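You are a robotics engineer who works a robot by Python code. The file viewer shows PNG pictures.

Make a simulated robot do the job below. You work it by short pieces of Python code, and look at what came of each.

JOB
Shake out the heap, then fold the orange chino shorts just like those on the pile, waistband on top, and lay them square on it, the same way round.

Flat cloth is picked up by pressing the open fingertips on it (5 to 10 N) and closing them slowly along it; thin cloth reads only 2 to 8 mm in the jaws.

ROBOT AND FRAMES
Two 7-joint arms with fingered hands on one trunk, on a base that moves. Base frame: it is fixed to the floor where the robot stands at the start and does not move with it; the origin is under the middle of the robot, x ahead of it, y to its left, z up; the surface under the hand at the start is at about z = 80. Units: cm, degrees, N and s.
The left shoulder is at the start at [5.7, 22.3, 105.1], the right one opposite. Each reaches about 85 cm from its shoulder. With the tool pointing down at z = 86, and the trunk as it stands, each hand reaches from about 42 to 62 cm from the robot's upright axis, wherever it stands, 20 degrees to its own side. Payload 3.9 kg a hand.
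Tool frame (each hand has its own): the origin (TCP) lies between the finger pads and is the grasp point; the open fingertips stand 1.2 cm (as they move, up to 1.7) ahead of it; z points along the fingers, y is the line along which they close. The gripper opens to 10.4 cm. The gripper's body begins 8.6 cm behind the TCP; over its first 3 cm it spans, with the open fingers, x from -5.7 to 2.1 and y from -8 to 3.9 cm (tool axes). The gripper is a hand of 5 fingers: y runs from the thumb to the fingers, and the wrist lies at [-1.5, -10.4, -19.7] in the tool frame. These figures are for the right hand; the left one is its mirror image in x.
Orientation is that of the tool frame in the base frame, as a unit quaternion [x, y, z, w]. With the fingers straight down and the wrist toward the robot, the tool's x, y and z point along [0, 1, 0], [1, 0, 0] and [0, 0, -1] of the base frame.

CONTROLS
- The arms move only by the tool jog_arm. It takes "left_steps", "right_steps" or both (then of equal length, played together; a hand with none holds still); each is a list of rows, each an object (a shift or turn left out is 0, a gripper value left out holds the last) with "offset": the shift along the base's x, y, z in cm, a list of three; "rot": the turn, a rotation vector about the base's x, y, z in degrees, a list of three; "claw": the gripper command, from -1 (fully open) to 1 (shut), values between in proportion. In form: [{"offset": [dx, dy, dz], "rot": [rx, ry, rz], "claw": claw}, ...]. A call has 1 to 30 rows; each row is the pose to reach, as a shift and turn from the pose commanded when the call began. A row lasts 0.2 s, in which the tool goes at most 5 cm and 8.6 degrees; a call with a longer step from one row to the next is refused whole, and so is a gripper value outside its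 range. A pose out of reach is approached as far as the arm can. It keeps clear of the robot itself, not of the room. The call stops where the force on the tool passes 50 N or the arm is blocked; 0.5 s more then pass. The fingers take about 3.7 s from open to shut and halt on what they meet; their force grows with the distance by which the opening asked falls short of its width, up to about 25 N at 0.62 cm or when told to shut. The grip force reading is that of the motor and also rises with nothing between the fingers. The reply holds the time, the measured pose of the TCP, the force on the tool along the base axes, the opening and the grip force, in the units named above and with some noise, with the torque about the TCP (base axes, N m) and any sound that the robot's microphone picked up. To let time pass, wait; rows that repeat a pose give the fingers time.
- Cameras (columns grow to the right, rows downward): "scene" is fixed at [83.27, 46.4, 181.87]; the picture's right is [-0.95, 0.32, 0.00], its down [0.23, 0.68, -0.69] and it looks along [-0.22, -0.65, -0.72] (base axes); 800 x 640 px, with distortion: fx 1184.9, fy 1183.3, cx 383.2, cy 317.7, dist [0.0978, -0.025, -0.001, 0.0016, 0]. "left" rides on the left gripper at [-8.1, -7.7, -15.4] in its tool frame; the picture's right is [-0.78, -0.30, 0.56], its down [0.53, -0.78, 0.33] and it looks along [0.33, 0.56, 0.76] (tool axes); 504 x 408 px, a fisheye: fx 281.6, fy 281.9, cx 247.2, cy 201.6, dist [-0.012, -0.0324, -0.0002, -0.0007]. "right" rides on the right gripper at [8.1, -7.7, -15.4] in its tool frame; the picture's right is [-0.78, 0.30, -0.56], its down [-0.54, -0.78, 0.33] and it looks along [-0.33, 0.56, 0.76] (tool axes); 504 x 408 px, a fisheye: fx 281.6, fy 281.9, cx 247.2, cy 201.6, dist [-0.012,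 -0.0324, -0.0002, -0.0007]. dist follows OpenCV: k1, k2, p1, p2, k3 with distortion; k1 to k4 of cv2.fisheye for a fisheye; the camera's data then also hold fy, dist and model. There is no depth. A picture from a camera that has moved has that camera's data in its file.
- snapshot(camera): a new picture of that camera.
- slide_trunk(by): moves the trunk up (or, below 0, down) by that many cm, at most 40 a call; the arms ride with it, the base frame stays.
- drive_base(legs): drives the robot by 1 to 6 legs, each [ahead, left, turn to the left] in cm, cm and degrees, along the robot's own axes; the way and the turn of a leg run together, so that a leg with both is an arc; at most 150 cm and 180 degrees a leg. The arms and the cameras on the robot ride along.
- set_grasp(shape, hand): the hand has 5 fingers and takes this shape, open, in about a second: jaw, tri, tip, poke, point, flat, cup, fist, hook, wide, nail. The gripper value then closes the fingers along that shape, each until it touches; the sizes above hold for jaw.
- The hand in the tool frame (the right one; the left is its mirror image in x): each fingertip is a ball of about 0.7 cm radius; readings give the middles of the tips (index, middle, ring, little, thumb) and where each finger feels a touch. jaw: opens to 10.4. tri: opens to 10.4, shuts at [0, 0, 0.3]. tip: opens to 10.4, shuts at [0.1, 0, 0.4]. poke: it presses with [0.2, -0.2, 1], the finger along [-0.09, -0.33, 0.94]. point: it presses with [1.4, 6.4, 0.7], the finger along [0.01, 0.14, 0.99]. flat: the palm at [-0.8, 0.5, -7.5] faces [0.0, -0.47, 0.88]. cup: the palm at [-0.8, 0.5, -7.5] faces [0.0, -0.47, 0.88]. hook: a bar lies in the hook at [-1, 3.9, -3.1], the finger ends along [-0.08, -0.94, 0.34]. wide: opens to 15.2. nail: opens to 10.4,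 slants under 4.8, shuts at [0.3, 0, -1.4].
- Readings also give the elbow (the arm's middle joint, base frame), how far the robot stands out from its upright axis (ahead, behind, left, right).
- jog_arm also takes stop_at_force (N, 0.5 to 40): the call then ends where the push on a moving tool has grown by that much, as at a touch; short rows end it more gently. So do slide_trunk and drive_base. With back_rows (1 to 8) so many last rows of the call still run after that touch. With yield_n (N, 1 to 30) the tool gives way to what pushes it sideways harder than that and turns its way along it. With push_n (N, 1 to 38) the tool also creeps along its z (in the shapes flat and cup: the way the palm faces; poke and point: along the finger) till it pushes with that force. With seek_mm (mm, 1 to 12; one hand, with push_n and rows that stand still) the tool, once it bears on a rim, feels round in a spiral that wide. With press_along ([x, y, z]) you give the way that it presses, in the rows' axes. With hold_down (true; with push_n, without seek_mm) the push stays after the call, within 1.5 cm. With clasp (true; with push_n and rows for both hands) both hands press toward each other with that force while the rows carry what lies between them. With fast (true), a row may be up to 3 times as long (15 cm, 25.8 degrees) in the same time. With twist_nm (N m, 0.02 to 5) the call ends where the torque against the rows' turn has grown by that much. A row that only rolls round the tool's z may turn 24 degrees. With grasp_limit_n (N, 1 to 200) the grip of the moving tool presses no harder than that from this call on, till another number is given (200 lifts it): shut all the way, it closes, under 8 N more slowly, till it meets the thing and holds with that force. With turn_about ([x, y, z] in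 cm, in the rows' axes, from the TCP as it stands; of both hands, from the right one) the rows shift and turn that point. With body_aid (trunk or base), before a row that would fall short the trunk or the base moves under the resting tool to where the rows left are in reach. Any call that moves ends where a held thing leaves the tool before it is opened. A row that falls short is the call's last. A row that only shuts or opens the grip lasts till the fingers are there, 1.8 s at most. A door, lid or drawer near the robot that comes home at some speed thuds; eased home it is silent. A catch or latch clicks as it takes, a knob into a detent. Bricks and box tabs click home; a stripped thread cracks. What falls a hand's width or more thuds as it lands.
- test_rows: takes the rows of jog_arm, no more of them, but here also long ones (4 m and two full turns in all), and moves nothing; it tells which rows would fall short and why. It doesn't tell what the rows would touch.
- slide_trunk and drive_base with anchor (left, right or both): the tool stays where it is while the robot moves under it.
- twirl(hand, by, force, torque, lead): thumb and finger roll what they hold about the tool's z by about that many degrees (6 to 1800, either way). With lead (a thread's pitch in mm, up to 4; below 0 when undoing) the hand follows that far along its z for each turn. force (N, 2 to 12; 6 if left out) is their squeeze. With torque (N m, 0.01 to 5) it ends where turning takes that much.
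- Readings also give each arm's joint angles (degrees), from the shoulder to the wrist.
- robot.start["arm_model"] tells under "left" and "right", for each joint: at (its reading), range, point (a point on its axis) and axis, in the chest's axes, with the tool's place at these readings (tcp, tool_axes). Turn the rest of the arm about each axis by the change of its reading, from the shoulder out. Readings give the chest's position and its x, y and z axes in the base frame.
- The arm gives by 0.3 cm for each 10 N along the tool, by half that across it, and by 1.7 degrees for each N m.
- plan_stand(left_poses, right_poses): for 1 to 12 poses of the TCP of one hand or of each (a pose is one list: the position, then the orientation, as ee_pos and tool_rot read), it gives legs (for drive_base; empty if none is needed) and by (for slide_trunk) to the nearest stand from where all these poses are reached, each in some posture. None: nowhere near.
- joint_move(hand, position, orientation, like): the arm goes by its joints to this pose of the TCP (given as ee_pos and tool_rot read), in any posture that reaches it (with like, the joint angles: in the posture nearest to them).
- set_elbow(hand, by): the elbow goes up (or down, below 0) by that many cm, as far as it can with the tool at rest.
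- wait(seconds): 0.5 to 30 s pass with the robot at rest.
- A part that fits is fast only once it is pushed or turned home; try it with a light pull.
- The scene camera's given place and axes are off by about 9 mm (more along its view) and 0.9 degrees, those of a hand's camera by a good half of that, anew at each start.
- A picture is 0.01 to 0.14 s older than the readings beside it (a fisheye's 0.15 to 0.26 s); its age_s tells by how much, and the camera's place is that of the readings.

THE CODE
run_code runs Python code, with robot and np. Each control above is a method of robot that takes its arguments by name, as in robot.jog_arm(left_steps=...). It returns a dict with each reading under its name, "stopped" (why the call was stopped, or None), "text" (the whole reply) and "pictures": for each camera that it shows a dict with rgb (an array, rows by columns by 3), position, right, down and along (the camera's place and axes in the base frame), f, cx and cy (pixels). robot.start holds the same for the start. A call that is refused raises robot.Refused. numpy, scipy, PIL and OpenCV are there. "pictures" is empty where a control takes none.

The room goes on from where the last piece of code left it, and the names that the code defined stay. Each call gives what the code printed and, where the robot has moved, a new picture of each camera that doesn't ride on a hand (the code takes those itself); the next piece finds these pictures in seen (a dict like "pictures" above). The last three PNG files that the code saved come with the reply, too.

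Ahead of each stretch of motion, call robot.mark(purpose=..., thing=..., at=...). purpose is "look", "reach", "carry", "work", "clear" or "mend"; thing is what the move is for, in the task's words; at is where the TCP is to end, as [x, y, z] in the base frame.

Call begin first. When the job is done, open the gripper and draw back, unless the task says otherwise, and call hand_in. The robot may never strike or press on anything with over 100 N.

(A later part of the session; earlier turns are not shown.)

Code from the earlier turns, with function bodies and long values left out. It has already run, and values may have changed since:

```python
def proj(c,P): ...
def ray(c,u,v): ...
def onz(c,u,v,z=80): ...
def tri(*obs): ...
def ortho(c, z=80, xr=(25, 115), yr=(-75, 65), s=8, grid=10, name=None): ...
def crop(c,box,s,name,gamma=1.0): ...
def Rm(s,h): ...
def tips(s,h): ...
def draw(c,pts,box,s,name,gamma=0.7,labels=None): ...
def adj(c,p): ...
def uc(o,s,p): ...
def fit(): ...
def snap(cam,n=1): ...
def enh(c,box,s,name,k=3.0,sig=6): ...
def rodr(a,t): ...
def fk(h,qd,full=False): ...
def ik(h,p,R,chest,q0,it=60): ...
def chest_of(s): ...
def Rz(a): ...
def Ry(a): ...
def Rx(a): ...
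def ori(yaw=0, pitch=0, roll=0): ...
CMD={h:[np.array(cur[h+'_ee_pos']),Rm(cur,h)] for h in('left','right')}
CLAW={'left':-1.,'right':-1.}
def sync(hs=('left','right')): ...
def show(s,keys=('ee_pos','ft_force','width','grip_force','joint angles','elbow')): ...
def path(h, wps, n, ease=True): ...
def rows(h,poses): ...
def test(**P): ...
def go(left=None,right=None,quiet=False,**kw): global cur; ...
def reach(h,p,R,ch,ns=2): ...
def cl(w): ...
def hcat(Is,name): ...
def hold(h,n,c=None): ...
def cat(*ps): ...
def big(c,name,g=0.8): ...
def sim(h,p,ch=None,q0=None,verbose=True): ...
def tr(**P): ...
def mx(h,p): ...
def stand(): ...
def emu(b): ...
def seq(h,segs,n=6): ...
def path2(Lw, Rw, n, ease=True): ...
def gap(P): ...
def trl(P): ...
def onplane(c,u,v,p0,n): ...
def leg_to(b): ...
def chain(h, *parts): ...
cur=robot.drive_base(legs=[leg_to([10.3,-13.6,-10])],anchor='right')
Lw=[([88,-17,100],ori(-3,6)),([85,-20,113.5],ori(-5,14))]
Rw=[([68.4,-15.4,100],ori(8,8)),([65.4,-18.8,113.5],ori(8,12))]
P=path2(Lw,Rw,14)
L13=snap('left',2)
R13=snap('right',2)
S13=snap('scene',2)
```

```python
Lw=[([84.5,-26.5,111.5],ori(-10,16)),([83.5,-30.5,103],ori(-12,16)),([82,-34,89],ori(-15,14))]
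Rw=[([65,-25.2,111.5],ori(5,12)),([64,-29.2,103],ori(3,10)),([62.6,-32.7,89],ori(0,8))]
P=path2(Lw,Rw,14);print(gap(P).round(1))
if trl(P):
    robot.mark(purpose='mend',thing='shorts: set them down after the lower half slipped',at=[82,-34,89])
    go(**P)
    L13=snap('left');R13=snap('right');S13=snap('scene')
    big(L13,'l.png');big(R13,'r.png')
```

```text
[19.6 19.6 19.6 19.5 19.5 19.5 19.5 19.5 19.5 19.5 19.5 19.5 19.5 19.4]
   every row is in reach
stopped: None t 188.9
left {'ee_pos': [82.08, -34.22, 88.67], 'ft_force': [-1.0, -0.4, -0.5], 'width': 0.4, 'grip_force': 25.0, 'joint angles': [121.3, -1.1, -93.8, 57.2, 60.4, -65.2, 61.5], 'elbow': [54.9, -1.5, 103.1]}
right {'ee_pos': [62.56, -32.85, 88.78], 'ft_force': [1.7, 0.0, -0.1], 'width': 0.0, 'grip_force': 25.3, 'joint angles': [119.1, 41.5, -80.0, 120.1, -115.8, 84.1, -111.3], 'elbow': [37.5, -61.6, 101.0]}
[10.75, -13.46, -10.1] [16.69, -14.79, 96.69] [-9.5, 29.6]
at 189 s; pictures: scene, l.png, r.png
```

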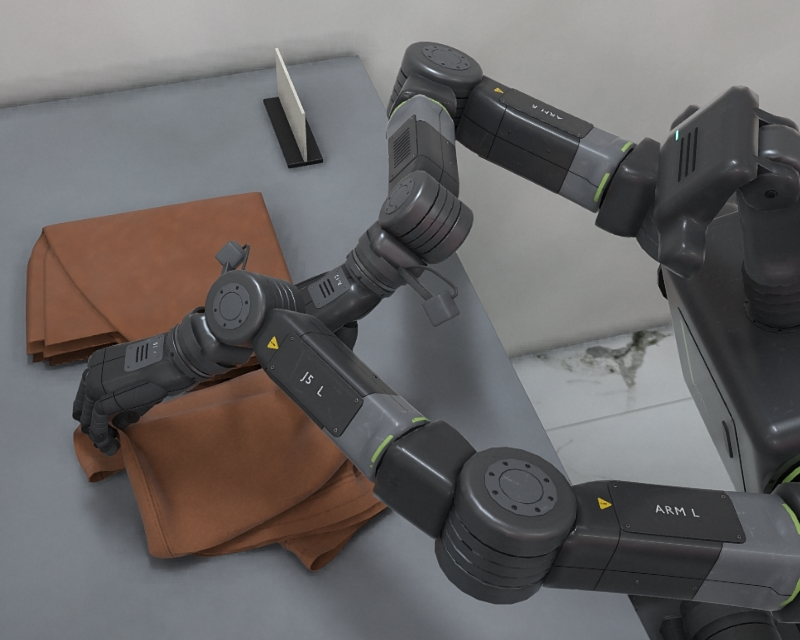

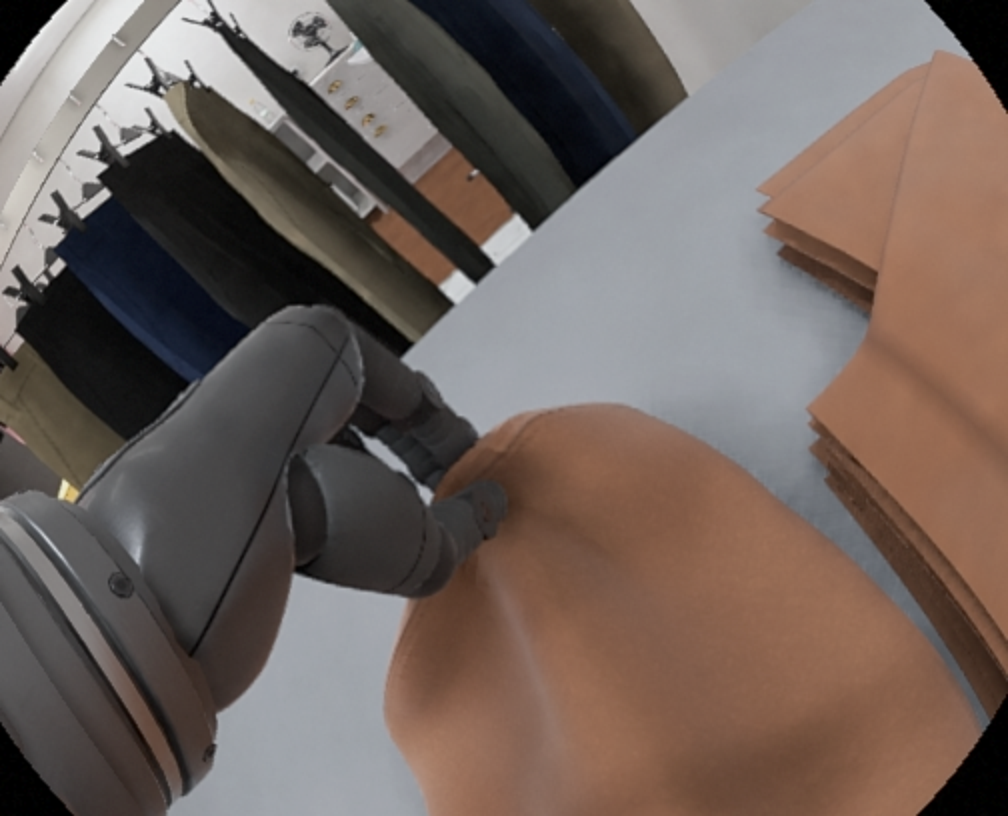

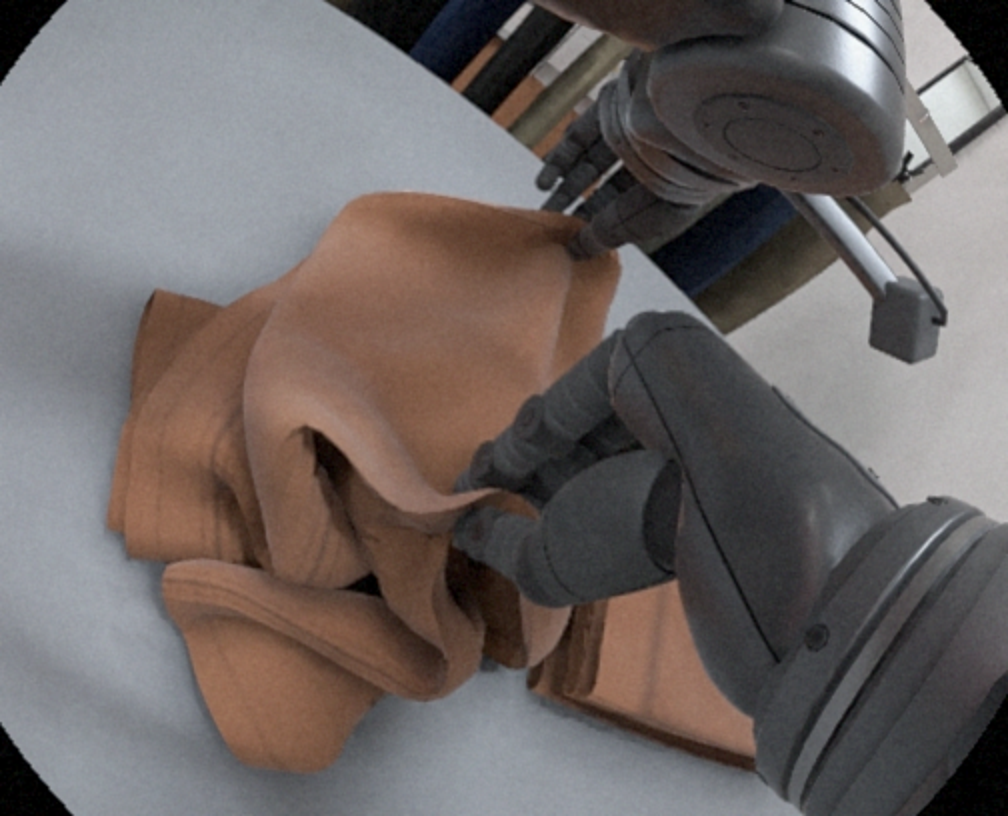

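```python
Lw=[([79.5,-42,91],ori(-22,22))]
Rw=[([61,-37,89.5],ori(0,8))]
P=path2(Lw,Rw,7);print(gap(P).round(1))
if trl(P):
    go(**P)
    R13=snap('right');S13=snap('scene')
    big(R13,'r.png');crop(S13,(60,380,460,640),4,'a.png',0.7)
```

```text
[19.4 19.3 19.2 19.2 19.2 19.2 19.2]
   every row is in reach
stopped: None t 190.9
left {'ee_pos': [79.58, -42.26, 90.7], 'ft_force': [-0.6, 0.1, -0.5], 'width': 0.4, 'grip_force': 24.9, 'joint angles': [122.2, -9.7, -94.6, 53.1, 54.9, -59.1, 64.1], 'elbow': [53.2, -6.1, 103.4]}
right {'ee_pos': [60.95, -37.11, 89.23], 'ft_force': [0.9, 0.2, -0.6], 'width': 0.0, 'grip_force': 25.1, 'joint angles': [118.9, 49.9, -78.3, 123.2, -113.2, 82.5, -116.3], 'elbow': [33.8, -64.5, 100.3]}
[10.75, -13.46, -10.1] [16.67, -14.84, 96.69] [-9.5, 29.6]
at 191 s; pictures: scene, r.png, a.png
```

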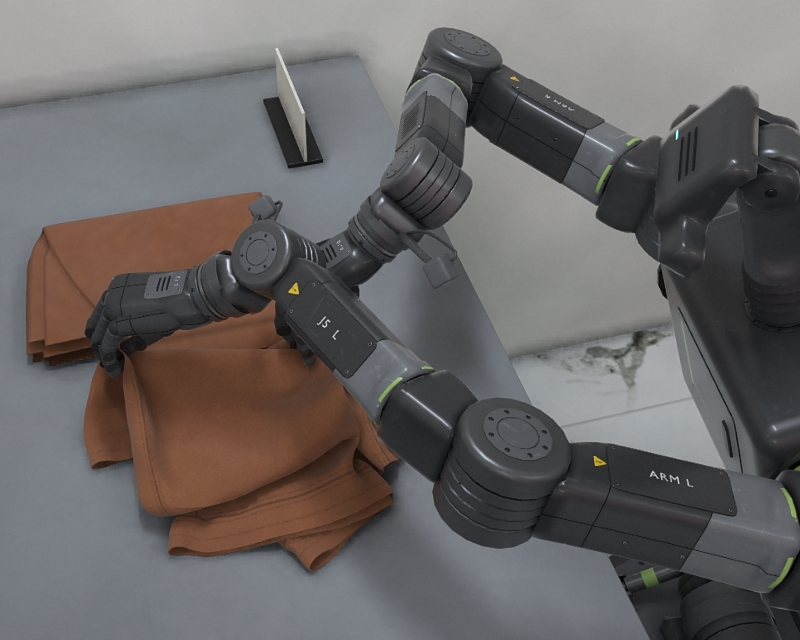

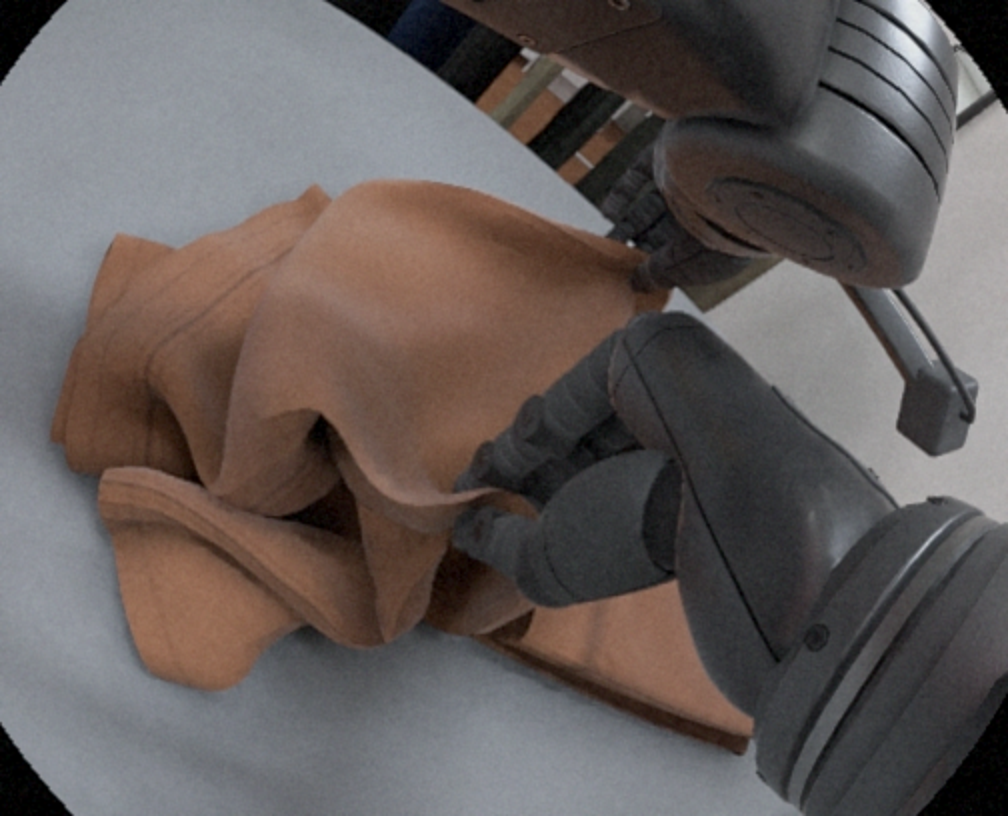

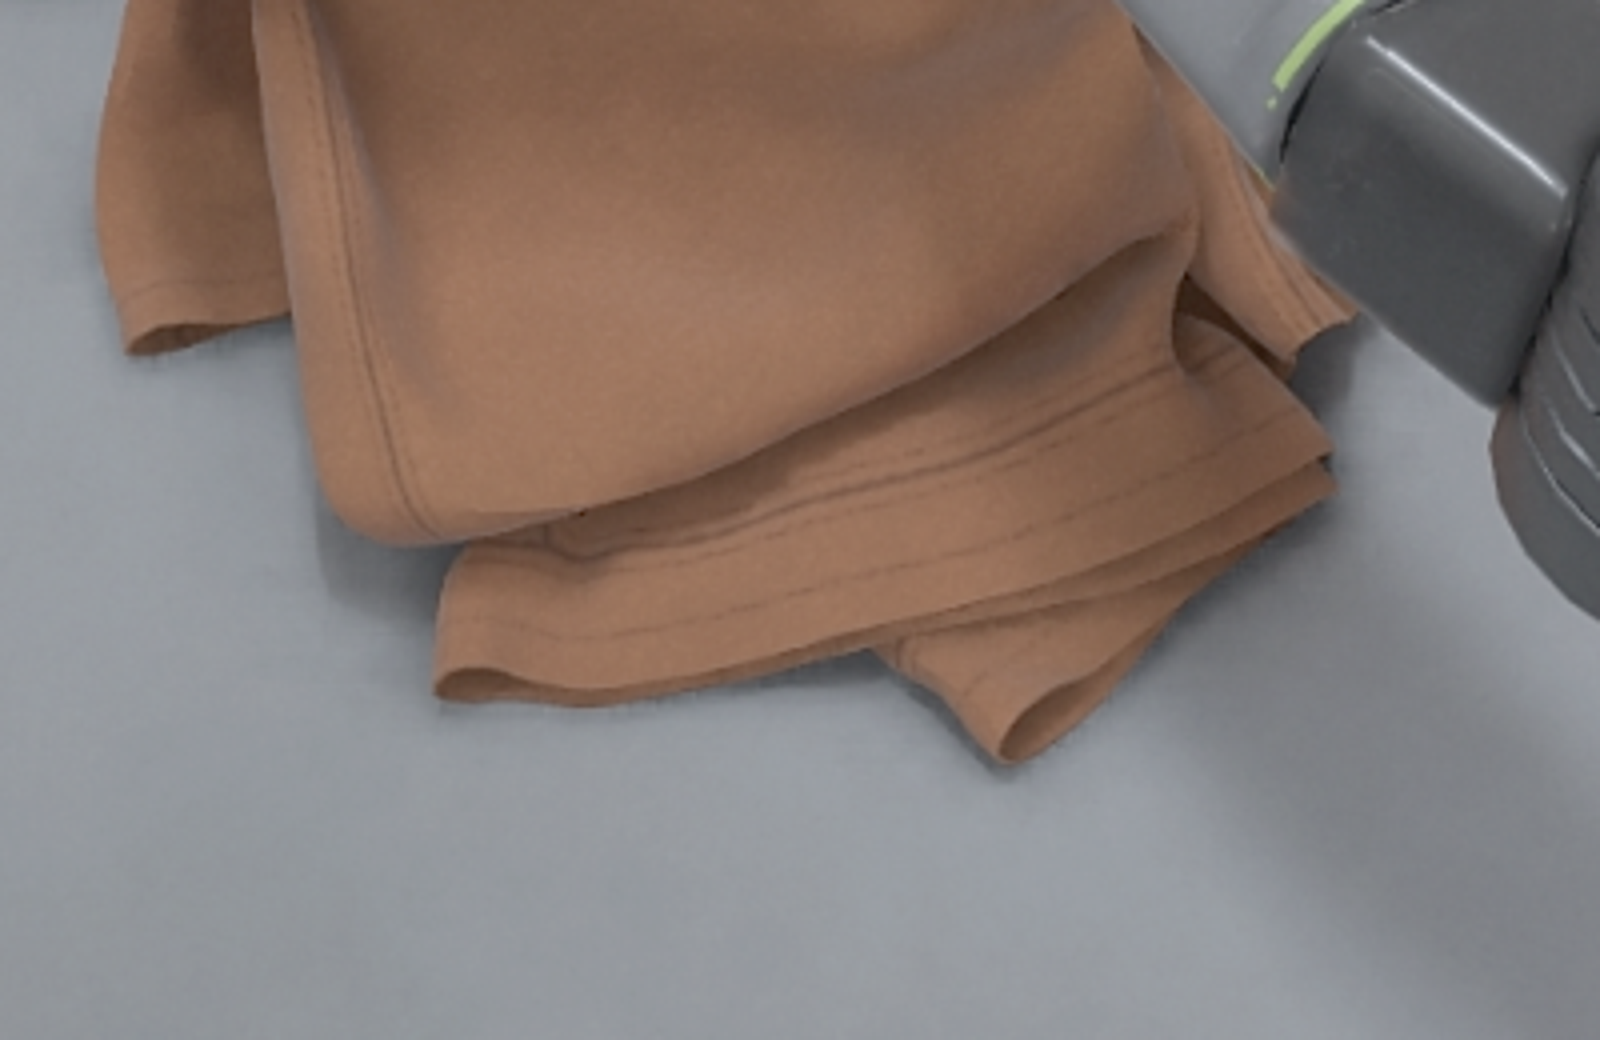

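```python
Gl=CMD['left'][1];Gr=CMD['right'][1];l0=CMD['left'][0]+[0,0,-2];r0=CMD['right'][0]+[0,0,-1.5]
pl=chain('left',('rows',[(l0,Gl,1.0),(l0,Gl,cl(4))]),('path',[(l0+[0.5,0,5],Gl,cl(4.5)),([79,-33,99],ori(-15,12)),([72,-20,98],ori(-5,0),cl(4.8)),([65.4,-15,96],ori(5,0))],16))
pr=chain('right',('rows',[(r0,Gr,1.0),(r0,Gr,cl(4))]),('path',[(r0+[-0.5,0,5],Gr,cl(4.5)),([60,-41,98],ori(0,5)),([62,-44,99],ori(0,2),cl(4.8)),([68,-44,99],ori(0,0))],16))
P={'left':pl,'right':pr};print(mx('left',pl),mx('right',pr))
if trl(P):
    robot.mark(purpose='mend',thing='waist corners of the shorts, to spread them again',at=[65,-19,81.5])
    go(**P,quiet=True);print(cur['stopped'])
    cur=robot.drive_base(legs=[leg_to([11,-32.5,8])]);sync();show(cur)
    L14=snap('left',3);R14=snap('right',3);S14=snap('scene',3);big(L14,'l.png');big(R14,'r.png')
```

```text
(np.float64(3.549533123840054), np.float64(3.5790933499473834)) (np.float64(2.0462210482566174), np.float64(1.3688467982507504))
   every row is in reach
None
stopped: None t 198.5
left {'ee_pos': [63.45, -16.92, 95.67], 'ft_force': [0.2, -0.3, -0.6], 'width': 4.7, 'grip_force': 0.0, 'joint angles': [134.1, 27.2, -84.6, 103.2, 79.4, -101.6, 87.0], 'elbow': [41.9, 7.8, 109.0]}
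right {'ee_pos': [74.87, -43.6, 98.77], 'ft_force': [0.8, 0.1, 0.0], 'width': 4.64, 'grip_force': 0.0, 'joint angles': [126.6, 42.6, -74.6, 89.2, -99.0, 88.4, -143.6], 'elbow': [50.2, -70.4, 104.2]}
[11.02, -32.28, 8.1] [16.97, -31.77, 96.67] [-9.5, 29.6]
at 198 s; pictures: scene, l.png, r.png
```

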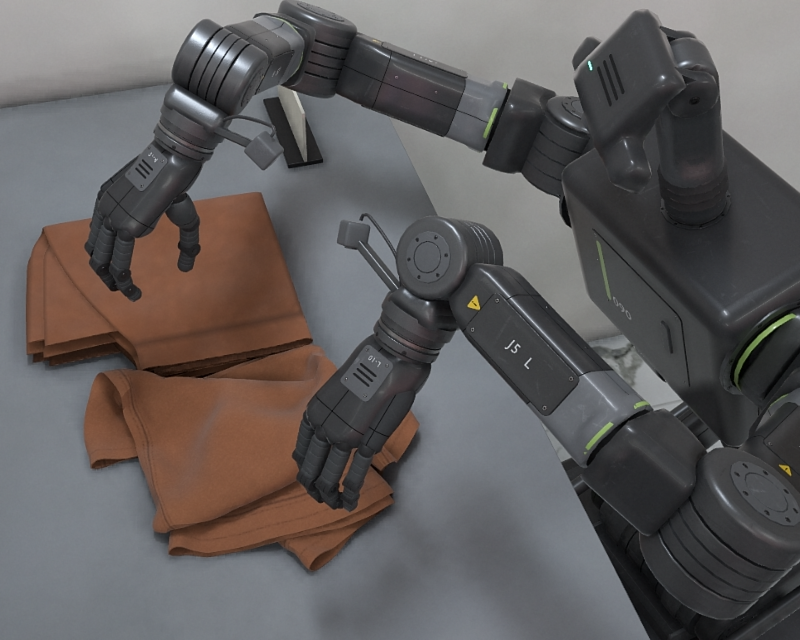

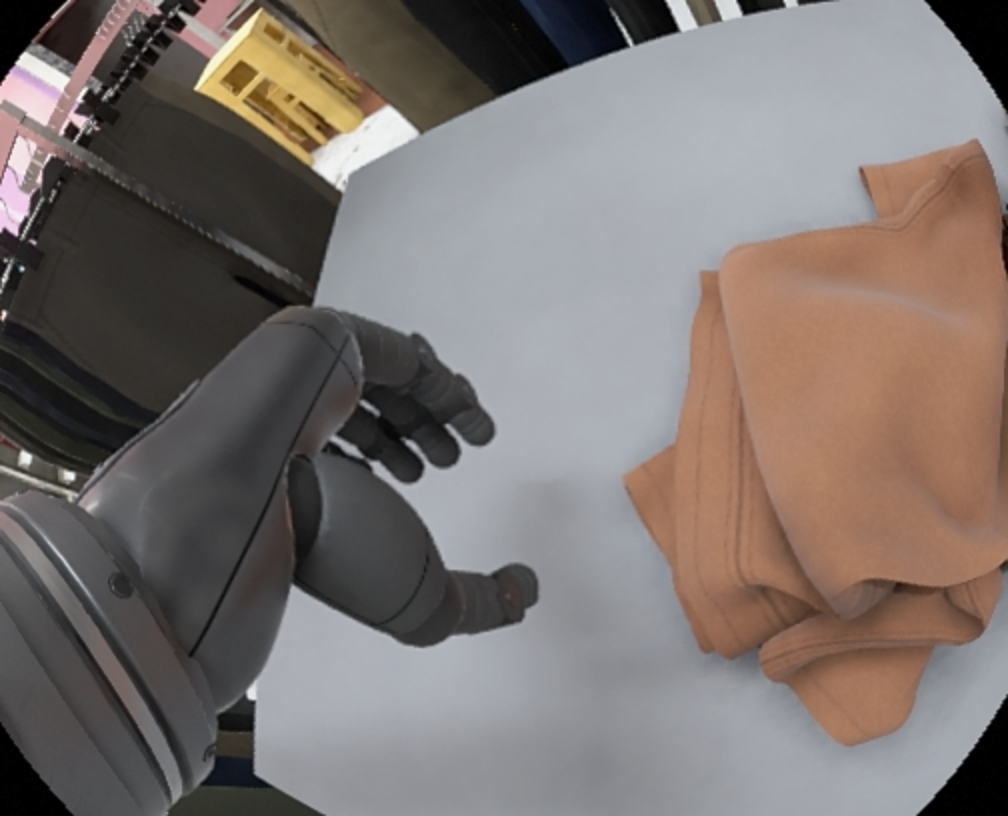

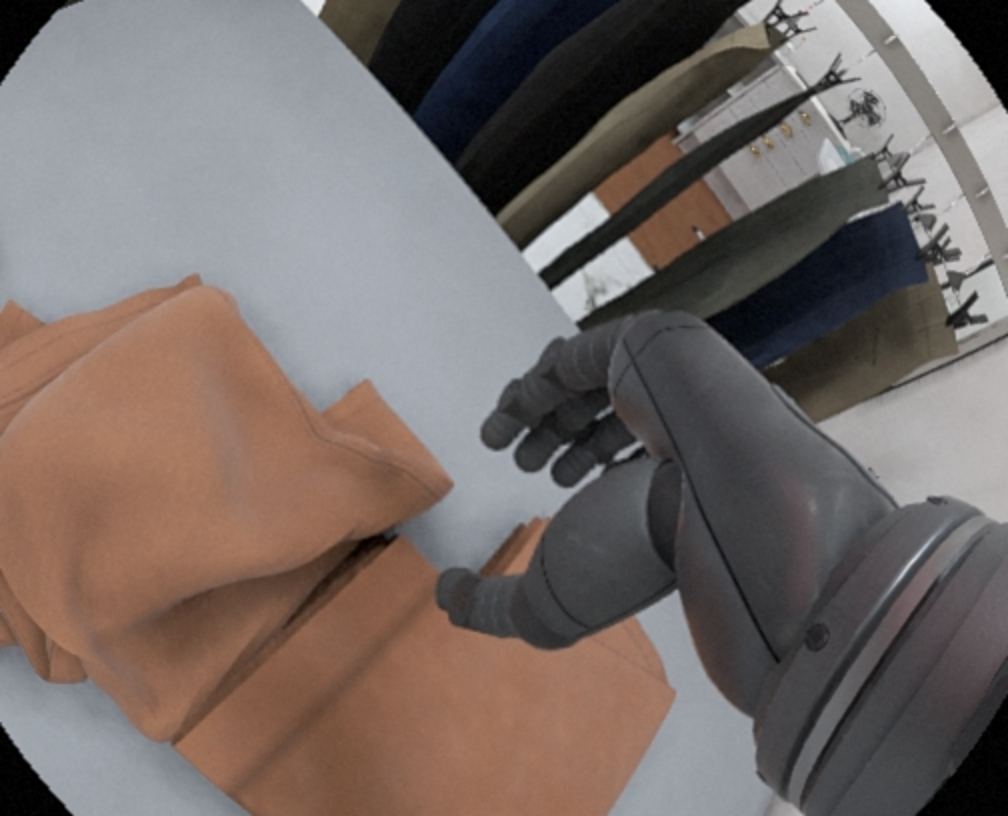

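```python
print('B',tri((L14,312,240),(S14,311,570)),'A',tri((L14,350,135.5),(S14,169,553),(R14,98,137)))
print('bulge',tri((L14,364,127),(S14,160,528),(R14,106,143)))
hcat([ortho(L14,81,(54,86),(-32,-12),28,2),ortho(S14,81,(54,86),(-32,-12),28,2)],'a.png')
draw(S14,np.vstack([tips(cur,'left'),tips(cur,'right')]),(60,200,420,600),3,'b.png')
```

```text
B (array([ 67.61, -16.47,  80.48]), [0.12, 0.12]) A (array([ 80.46, -23.04,  80.55]), [0.11, 0.2, 0.11])
bulge (array([ 80.46, -25.19,  81.81]), [0.1, 0.11, 0.15])
at 198 s; pictures: a.png, b.png
```

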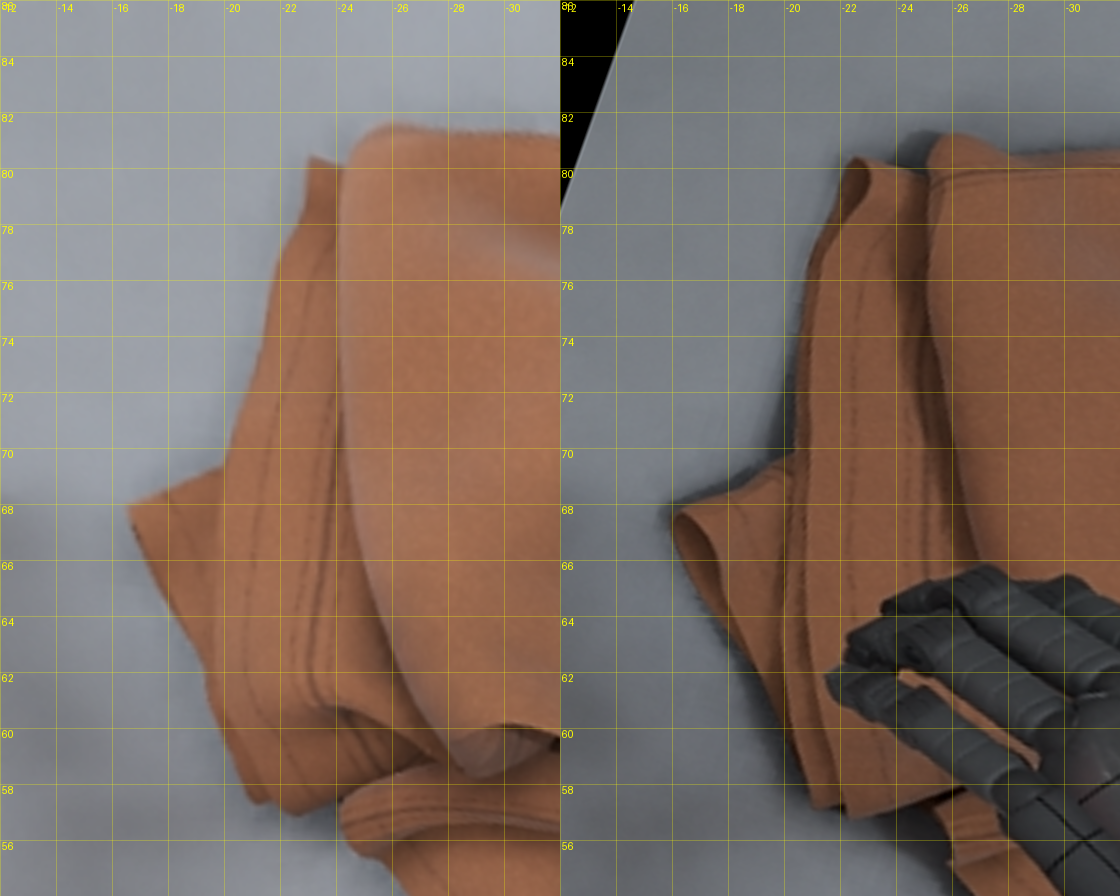

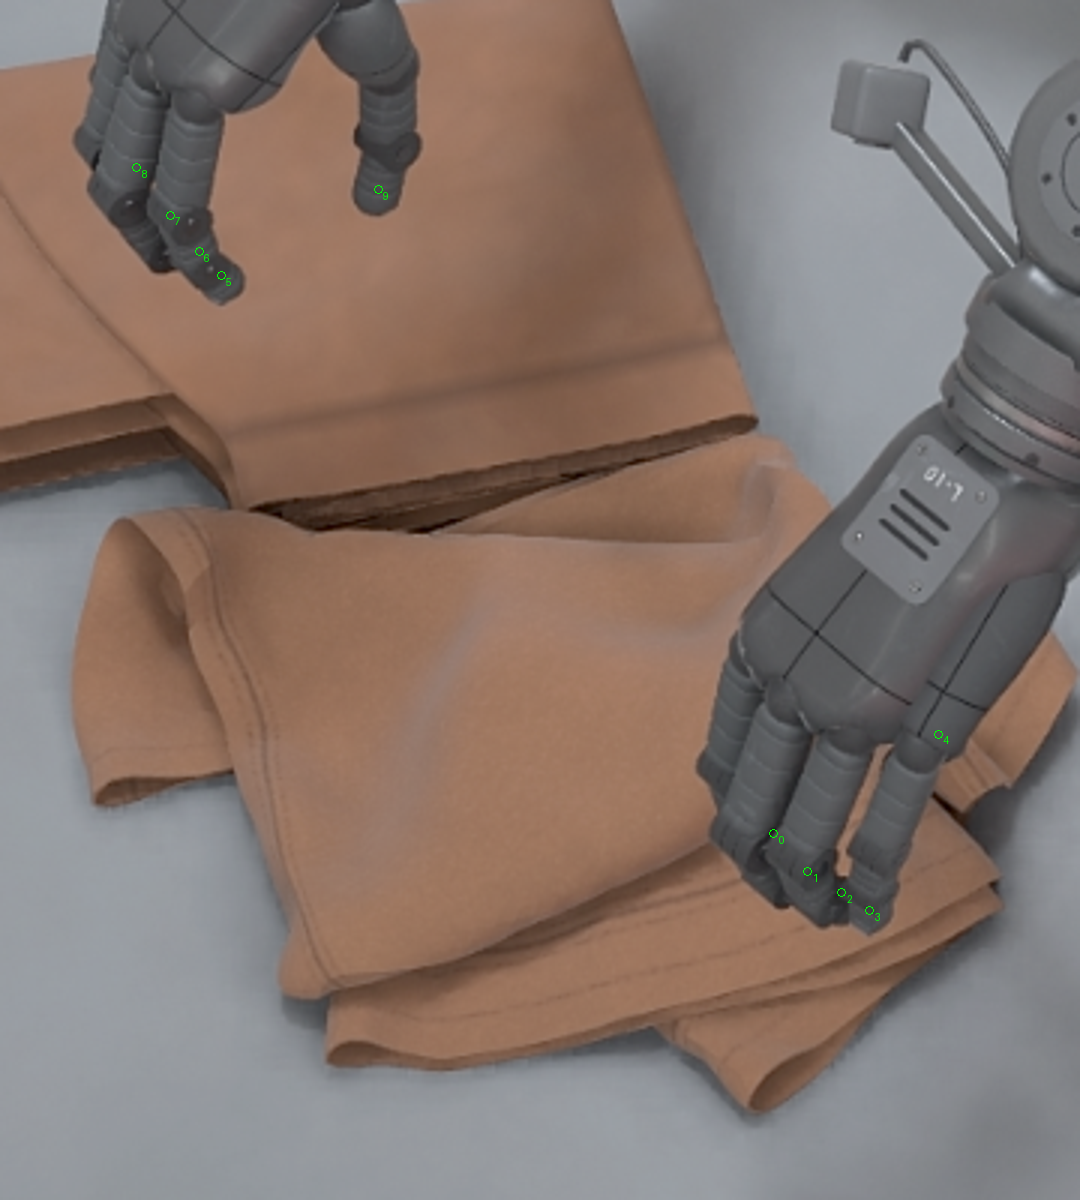

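```python
def scoop(h,sg,push=5,pre=4,n=9,shift=None):
    p0,G=CMD[h];d=G[:,1].copy();d[2]=0;d/=np.linalg.norm(d);c0=CLAW[h];w=(1-c0)*5.2/2 if shift is None else shift
    return [(p0,G,c0)]*pre+[(p0+sg*d*w*(i+1)/n,G,c0+(1-c0)*(i+1)/n) for i in range(n)]+[(p0+sg*d*w,G,1.0)]*2
G=ori(17,-2)
p=path('left',[([68,-17.8,86],G),([68.2,-17.85,81.7],G,cl(4.7))],10)
if tr(left=p):
    go(left=p,quiet=True);print(cur['left_ee_pos'],cur['left_ft_force'],cur['stopped'])
    La_=snap('left')
    go(left=scoop('left',-1),push_n=6)
    L15=snap('left',2);S15=snap('scene')
    hcat([crop(La_,(170,150,350,330),4,'t.png',0.6),crop(L15,(170,150,350,330),4,'t.png',0.6)],'a.png')
    crop(S15,(230,490,390,620),7,'b.png',0.6)
```

```text
every row is in reach
[68.14, -17.82, 81.66] [-0.1, -0.2, -0.2] None
stopped: None t 204.5
left {'ee_pos': [66.0, -18.56, 81.27], 'ft_force': [2.6, -0.3, 6.1], 'width': 0.79, 'grip_force': 24.8, 'joint angles': [118.7, 27.5, -91.9, 107.8, 64.6, -89.0, 89.6], 'elbow': [44.5, 8.3, 101.1]}
right {'ee_pos': [74.82, -43.56, 98.81], 'ft_force': [0.7, 0.2, 0.0], 'width': 4.64, 'grip_force': 0.1, 'joint angles': [126.7, 42.5, -74.6, 89.2, -98.9, 88.5, -143.5], 'elbow': [50.2, -70.4, 104.2]}
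[11.02, -32.3, 8.1] [16.96, -31.76, 96.63] [-9.5, 29.6]
at 204 s; pictures: scene, t.png, a.png, b.png
```

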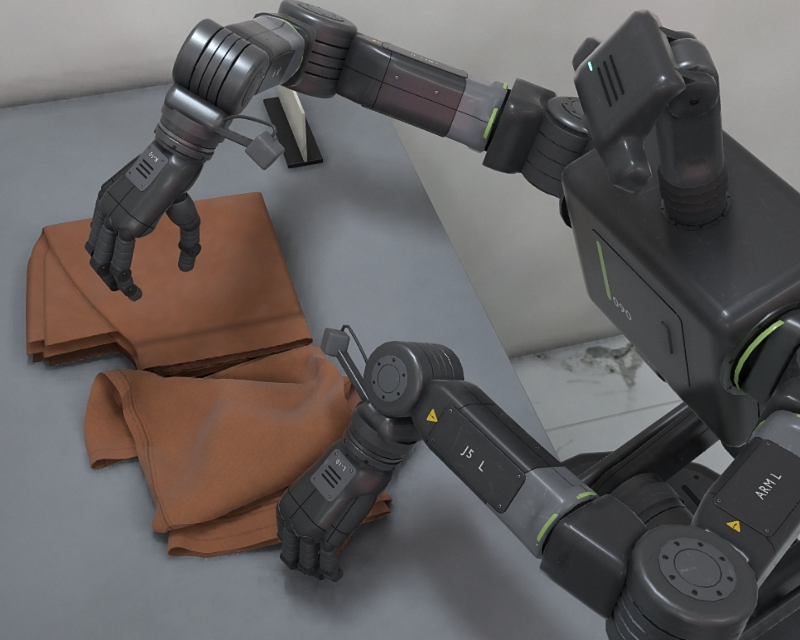

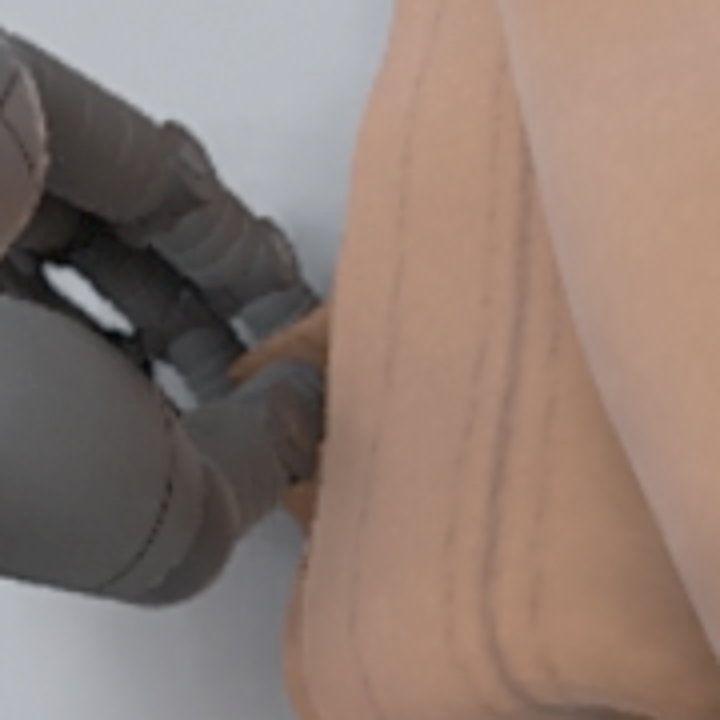

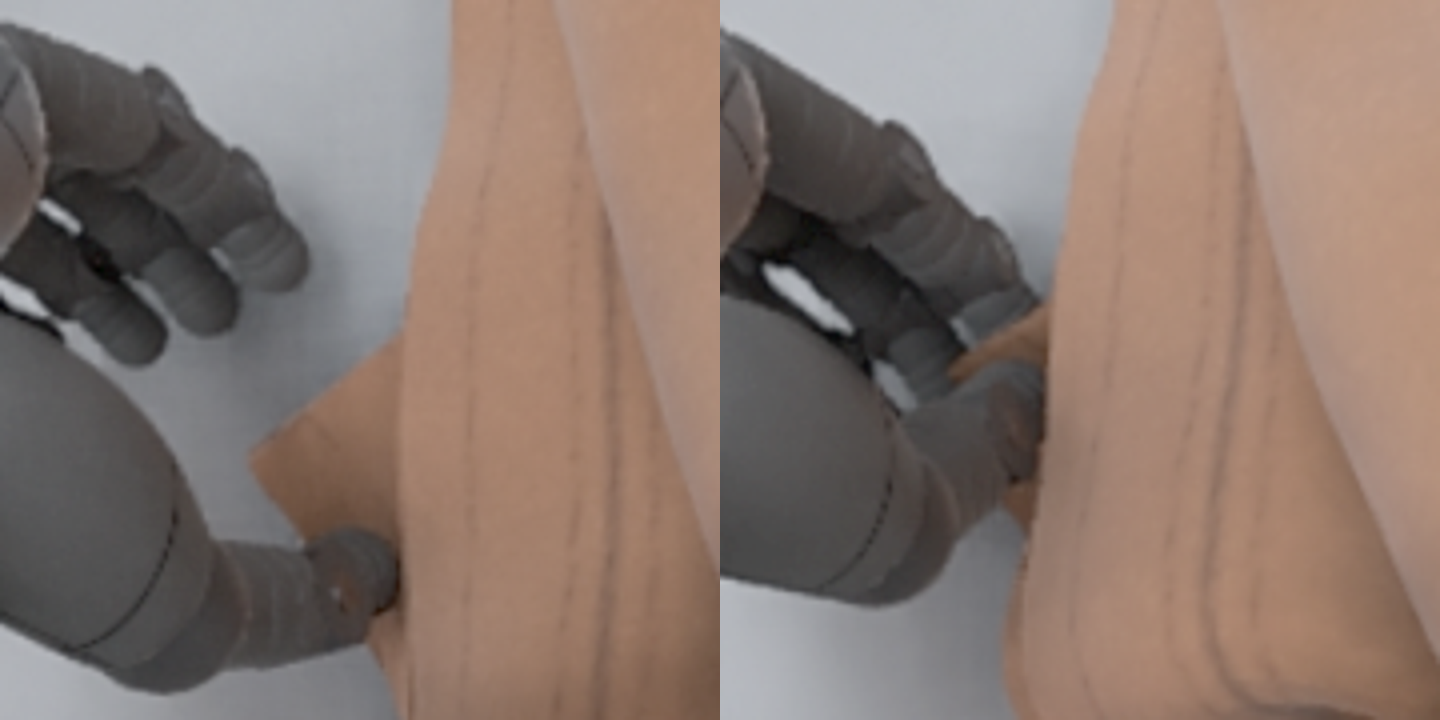

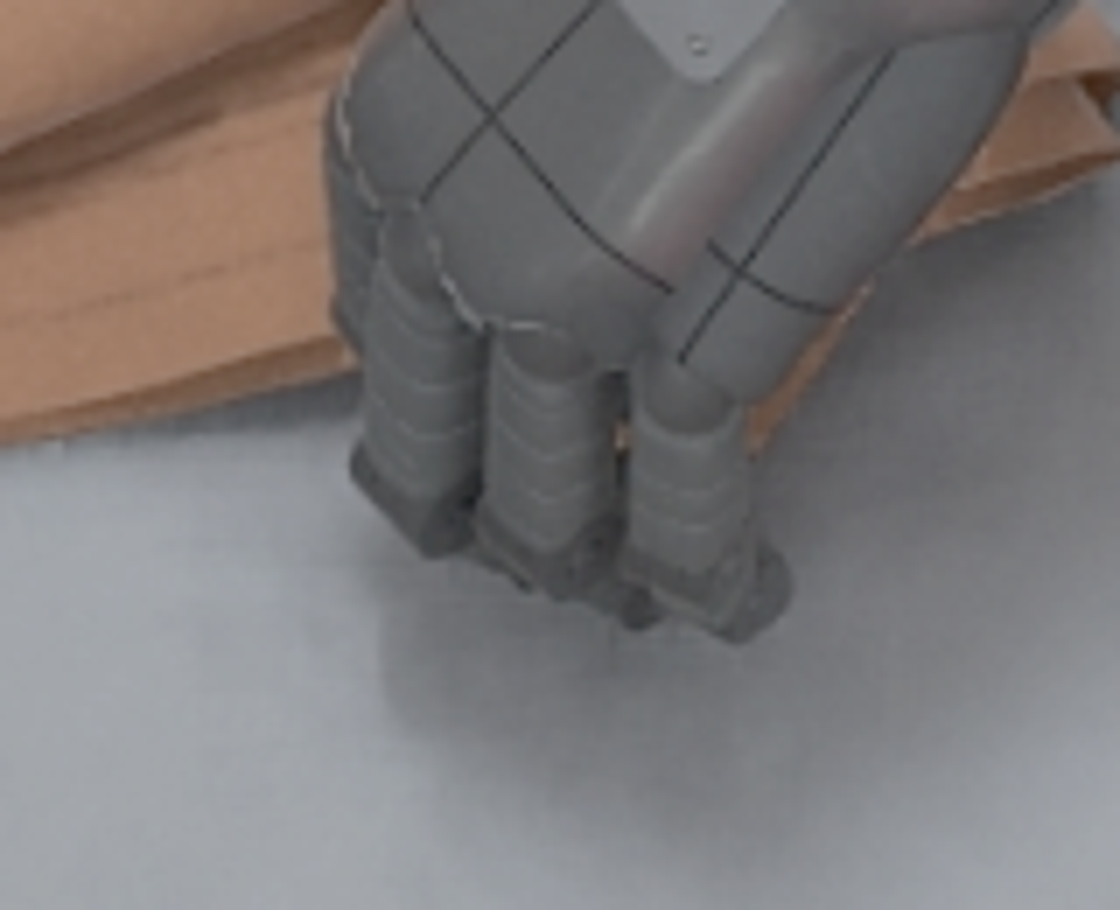

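```python
Lw=[([65.5,-16,83],ori(15,0)),([61,-10,88],ori(5,3,-8)),([55,-9,91],ori(-10,5,-15))]
Rw=[([76,-40,98],ori(18,0)),([78.5,-31,95],ori(20,0)),([79.5,-22.5,89],ori(22,-2),cl(4.7))]
P=path2(Lw,Rw,14)
if trl(P):
    robot.mark(purpose='mend',thing='waist corners of the shorts, to spread them again',at=[79.6,-22.2,81.5])
    go(**P)
    L15=snap('left',2);R15=snap('right',3);S15=snap('scene',2);big(L15,'l.png');big(R15,'r.png')
    hcat([ortho(R15,81,(64,88),(-32,-12),28,2),ortho(S15,81,(64,88),(-32,-12),28,2)],'a.png')
```

```text
every row is in reach
stopped: None t 208.5
left {'ee_pos': [54.92, -8.91, 90.58], 'ft_force': [0.4, -0.3, -1.0], 'width': 0.47, 'grip_force': 25.0, 'joint angles': [121.2, 68.0, -76.6, 128.7, 89.3, -68.0, 51.4], 'elbow': [26.4, 22.2, 99.3]}
right {'ee_pos': [79.5, -22.42, 89.0], 'ft_force': [1.0, 0.3, -0.1], 'width': 4.67, 'grip_force': 0.0, 'joint angles': [118.5, 11.0, -81.6, 65.0, -108.1, 77.2, -138.5], 'elbow': [55.8, -52.9, 101.9]}
[11.02, -32.3, 8.1] [16.91, -31.55, 96.71] [-9.5, 29.6]
at 209 s; pictures: scene, l.png, r.png, a.png
```

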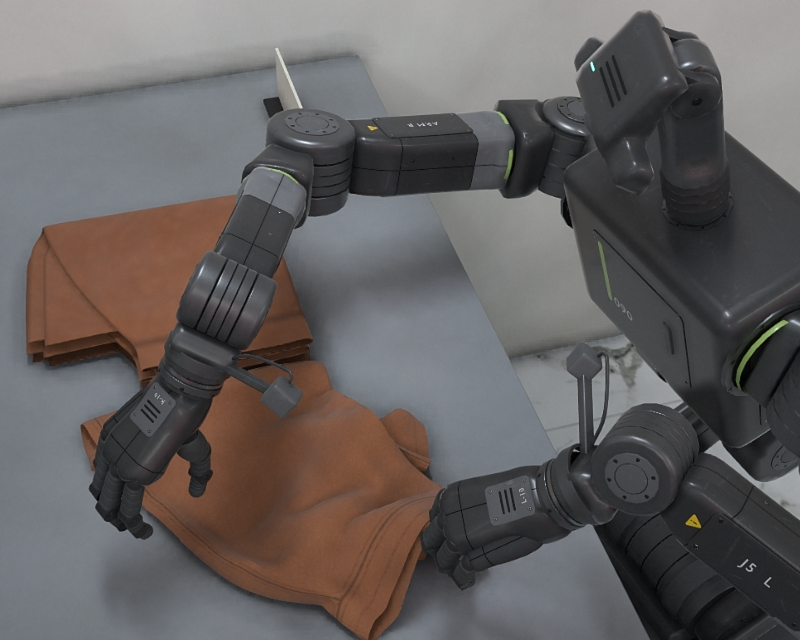

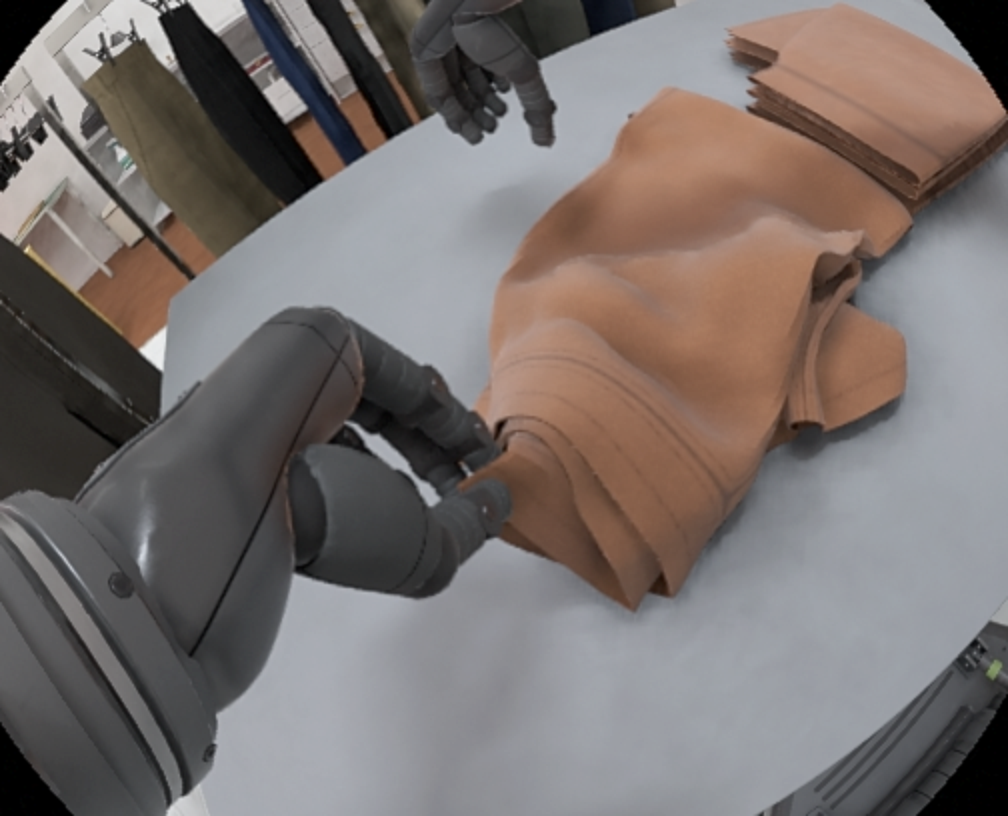

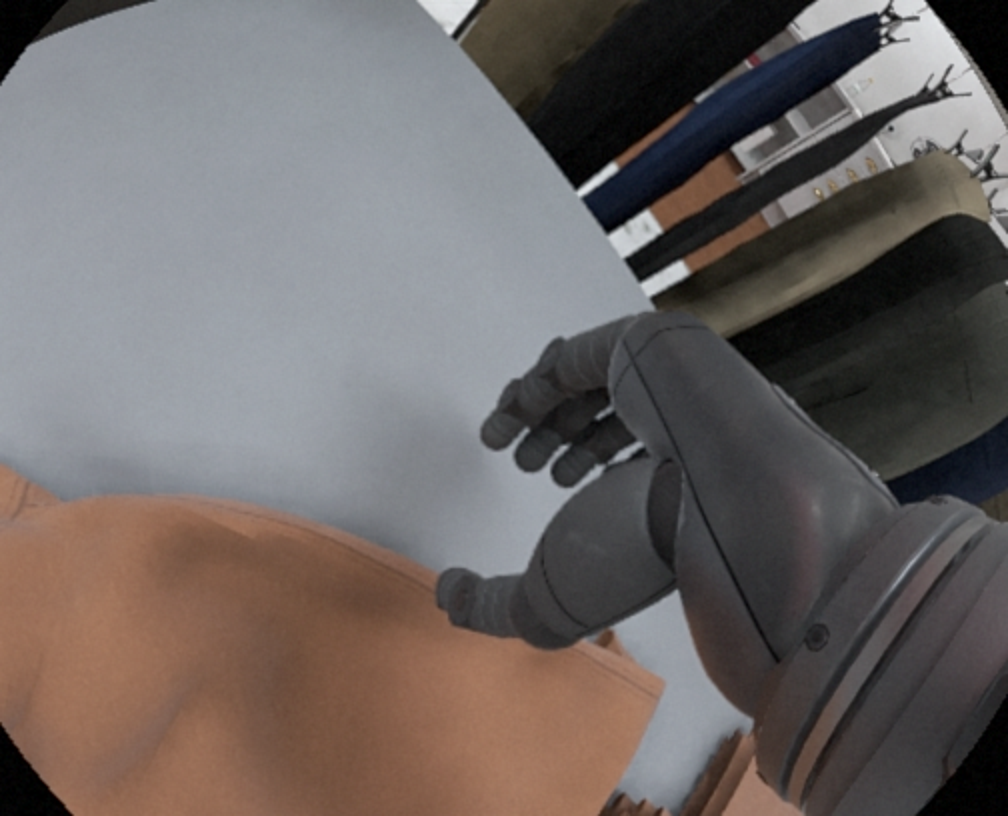

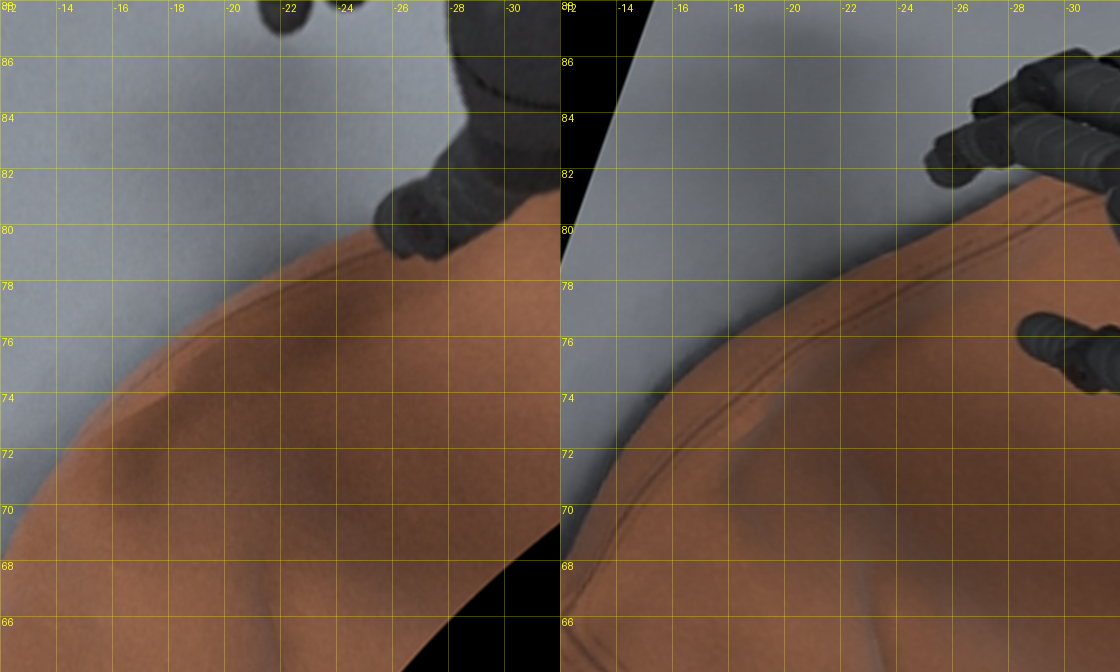

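```python
S=snap('scene',3); L=snap('left',2); R_=snap('right',2)
show(cur)
big(S,'s.png')
hcat([L['rgb'],R_['rgb']],'lr.png') if False else None
from PIL import Image
Image.fromarray(np.hstack([L['rgb'],R_['rgb']]).astype(np.uint8)).resize((1512,612)).save('lr.png')
```

```text
stopped: None t 208.5
left {'ee_pos': [54.92, -8.91, 90.58], 'ft_force': [0.4, -0.3, -1.0], 'width': 0.47, 'grip_force': 25.0, 'joint angles': [121.2, 68.0, -76.6, 128.7, 89.3, -68.0, 51.4], 'elbow': [26.4, 22.2, 99.3]}
right {'ee_pos': [79.5, -22.42, 89.0], 'ft_force': [1.0, 0.3, -0.1], 'width': 4.67, 'grip_force': 0.0, 'joint angles': [118.5, 11.0, -81.6, 65.0, -108.1, 77.2, -138.5], 'elbow': [55.8, -52.9, 101.9]}
[11.02, -32.3, 8.1] [16.91, -31.55, 96.71] [-9.5, 29.6]
at 209 s; pictures: s.png, lr.png
```

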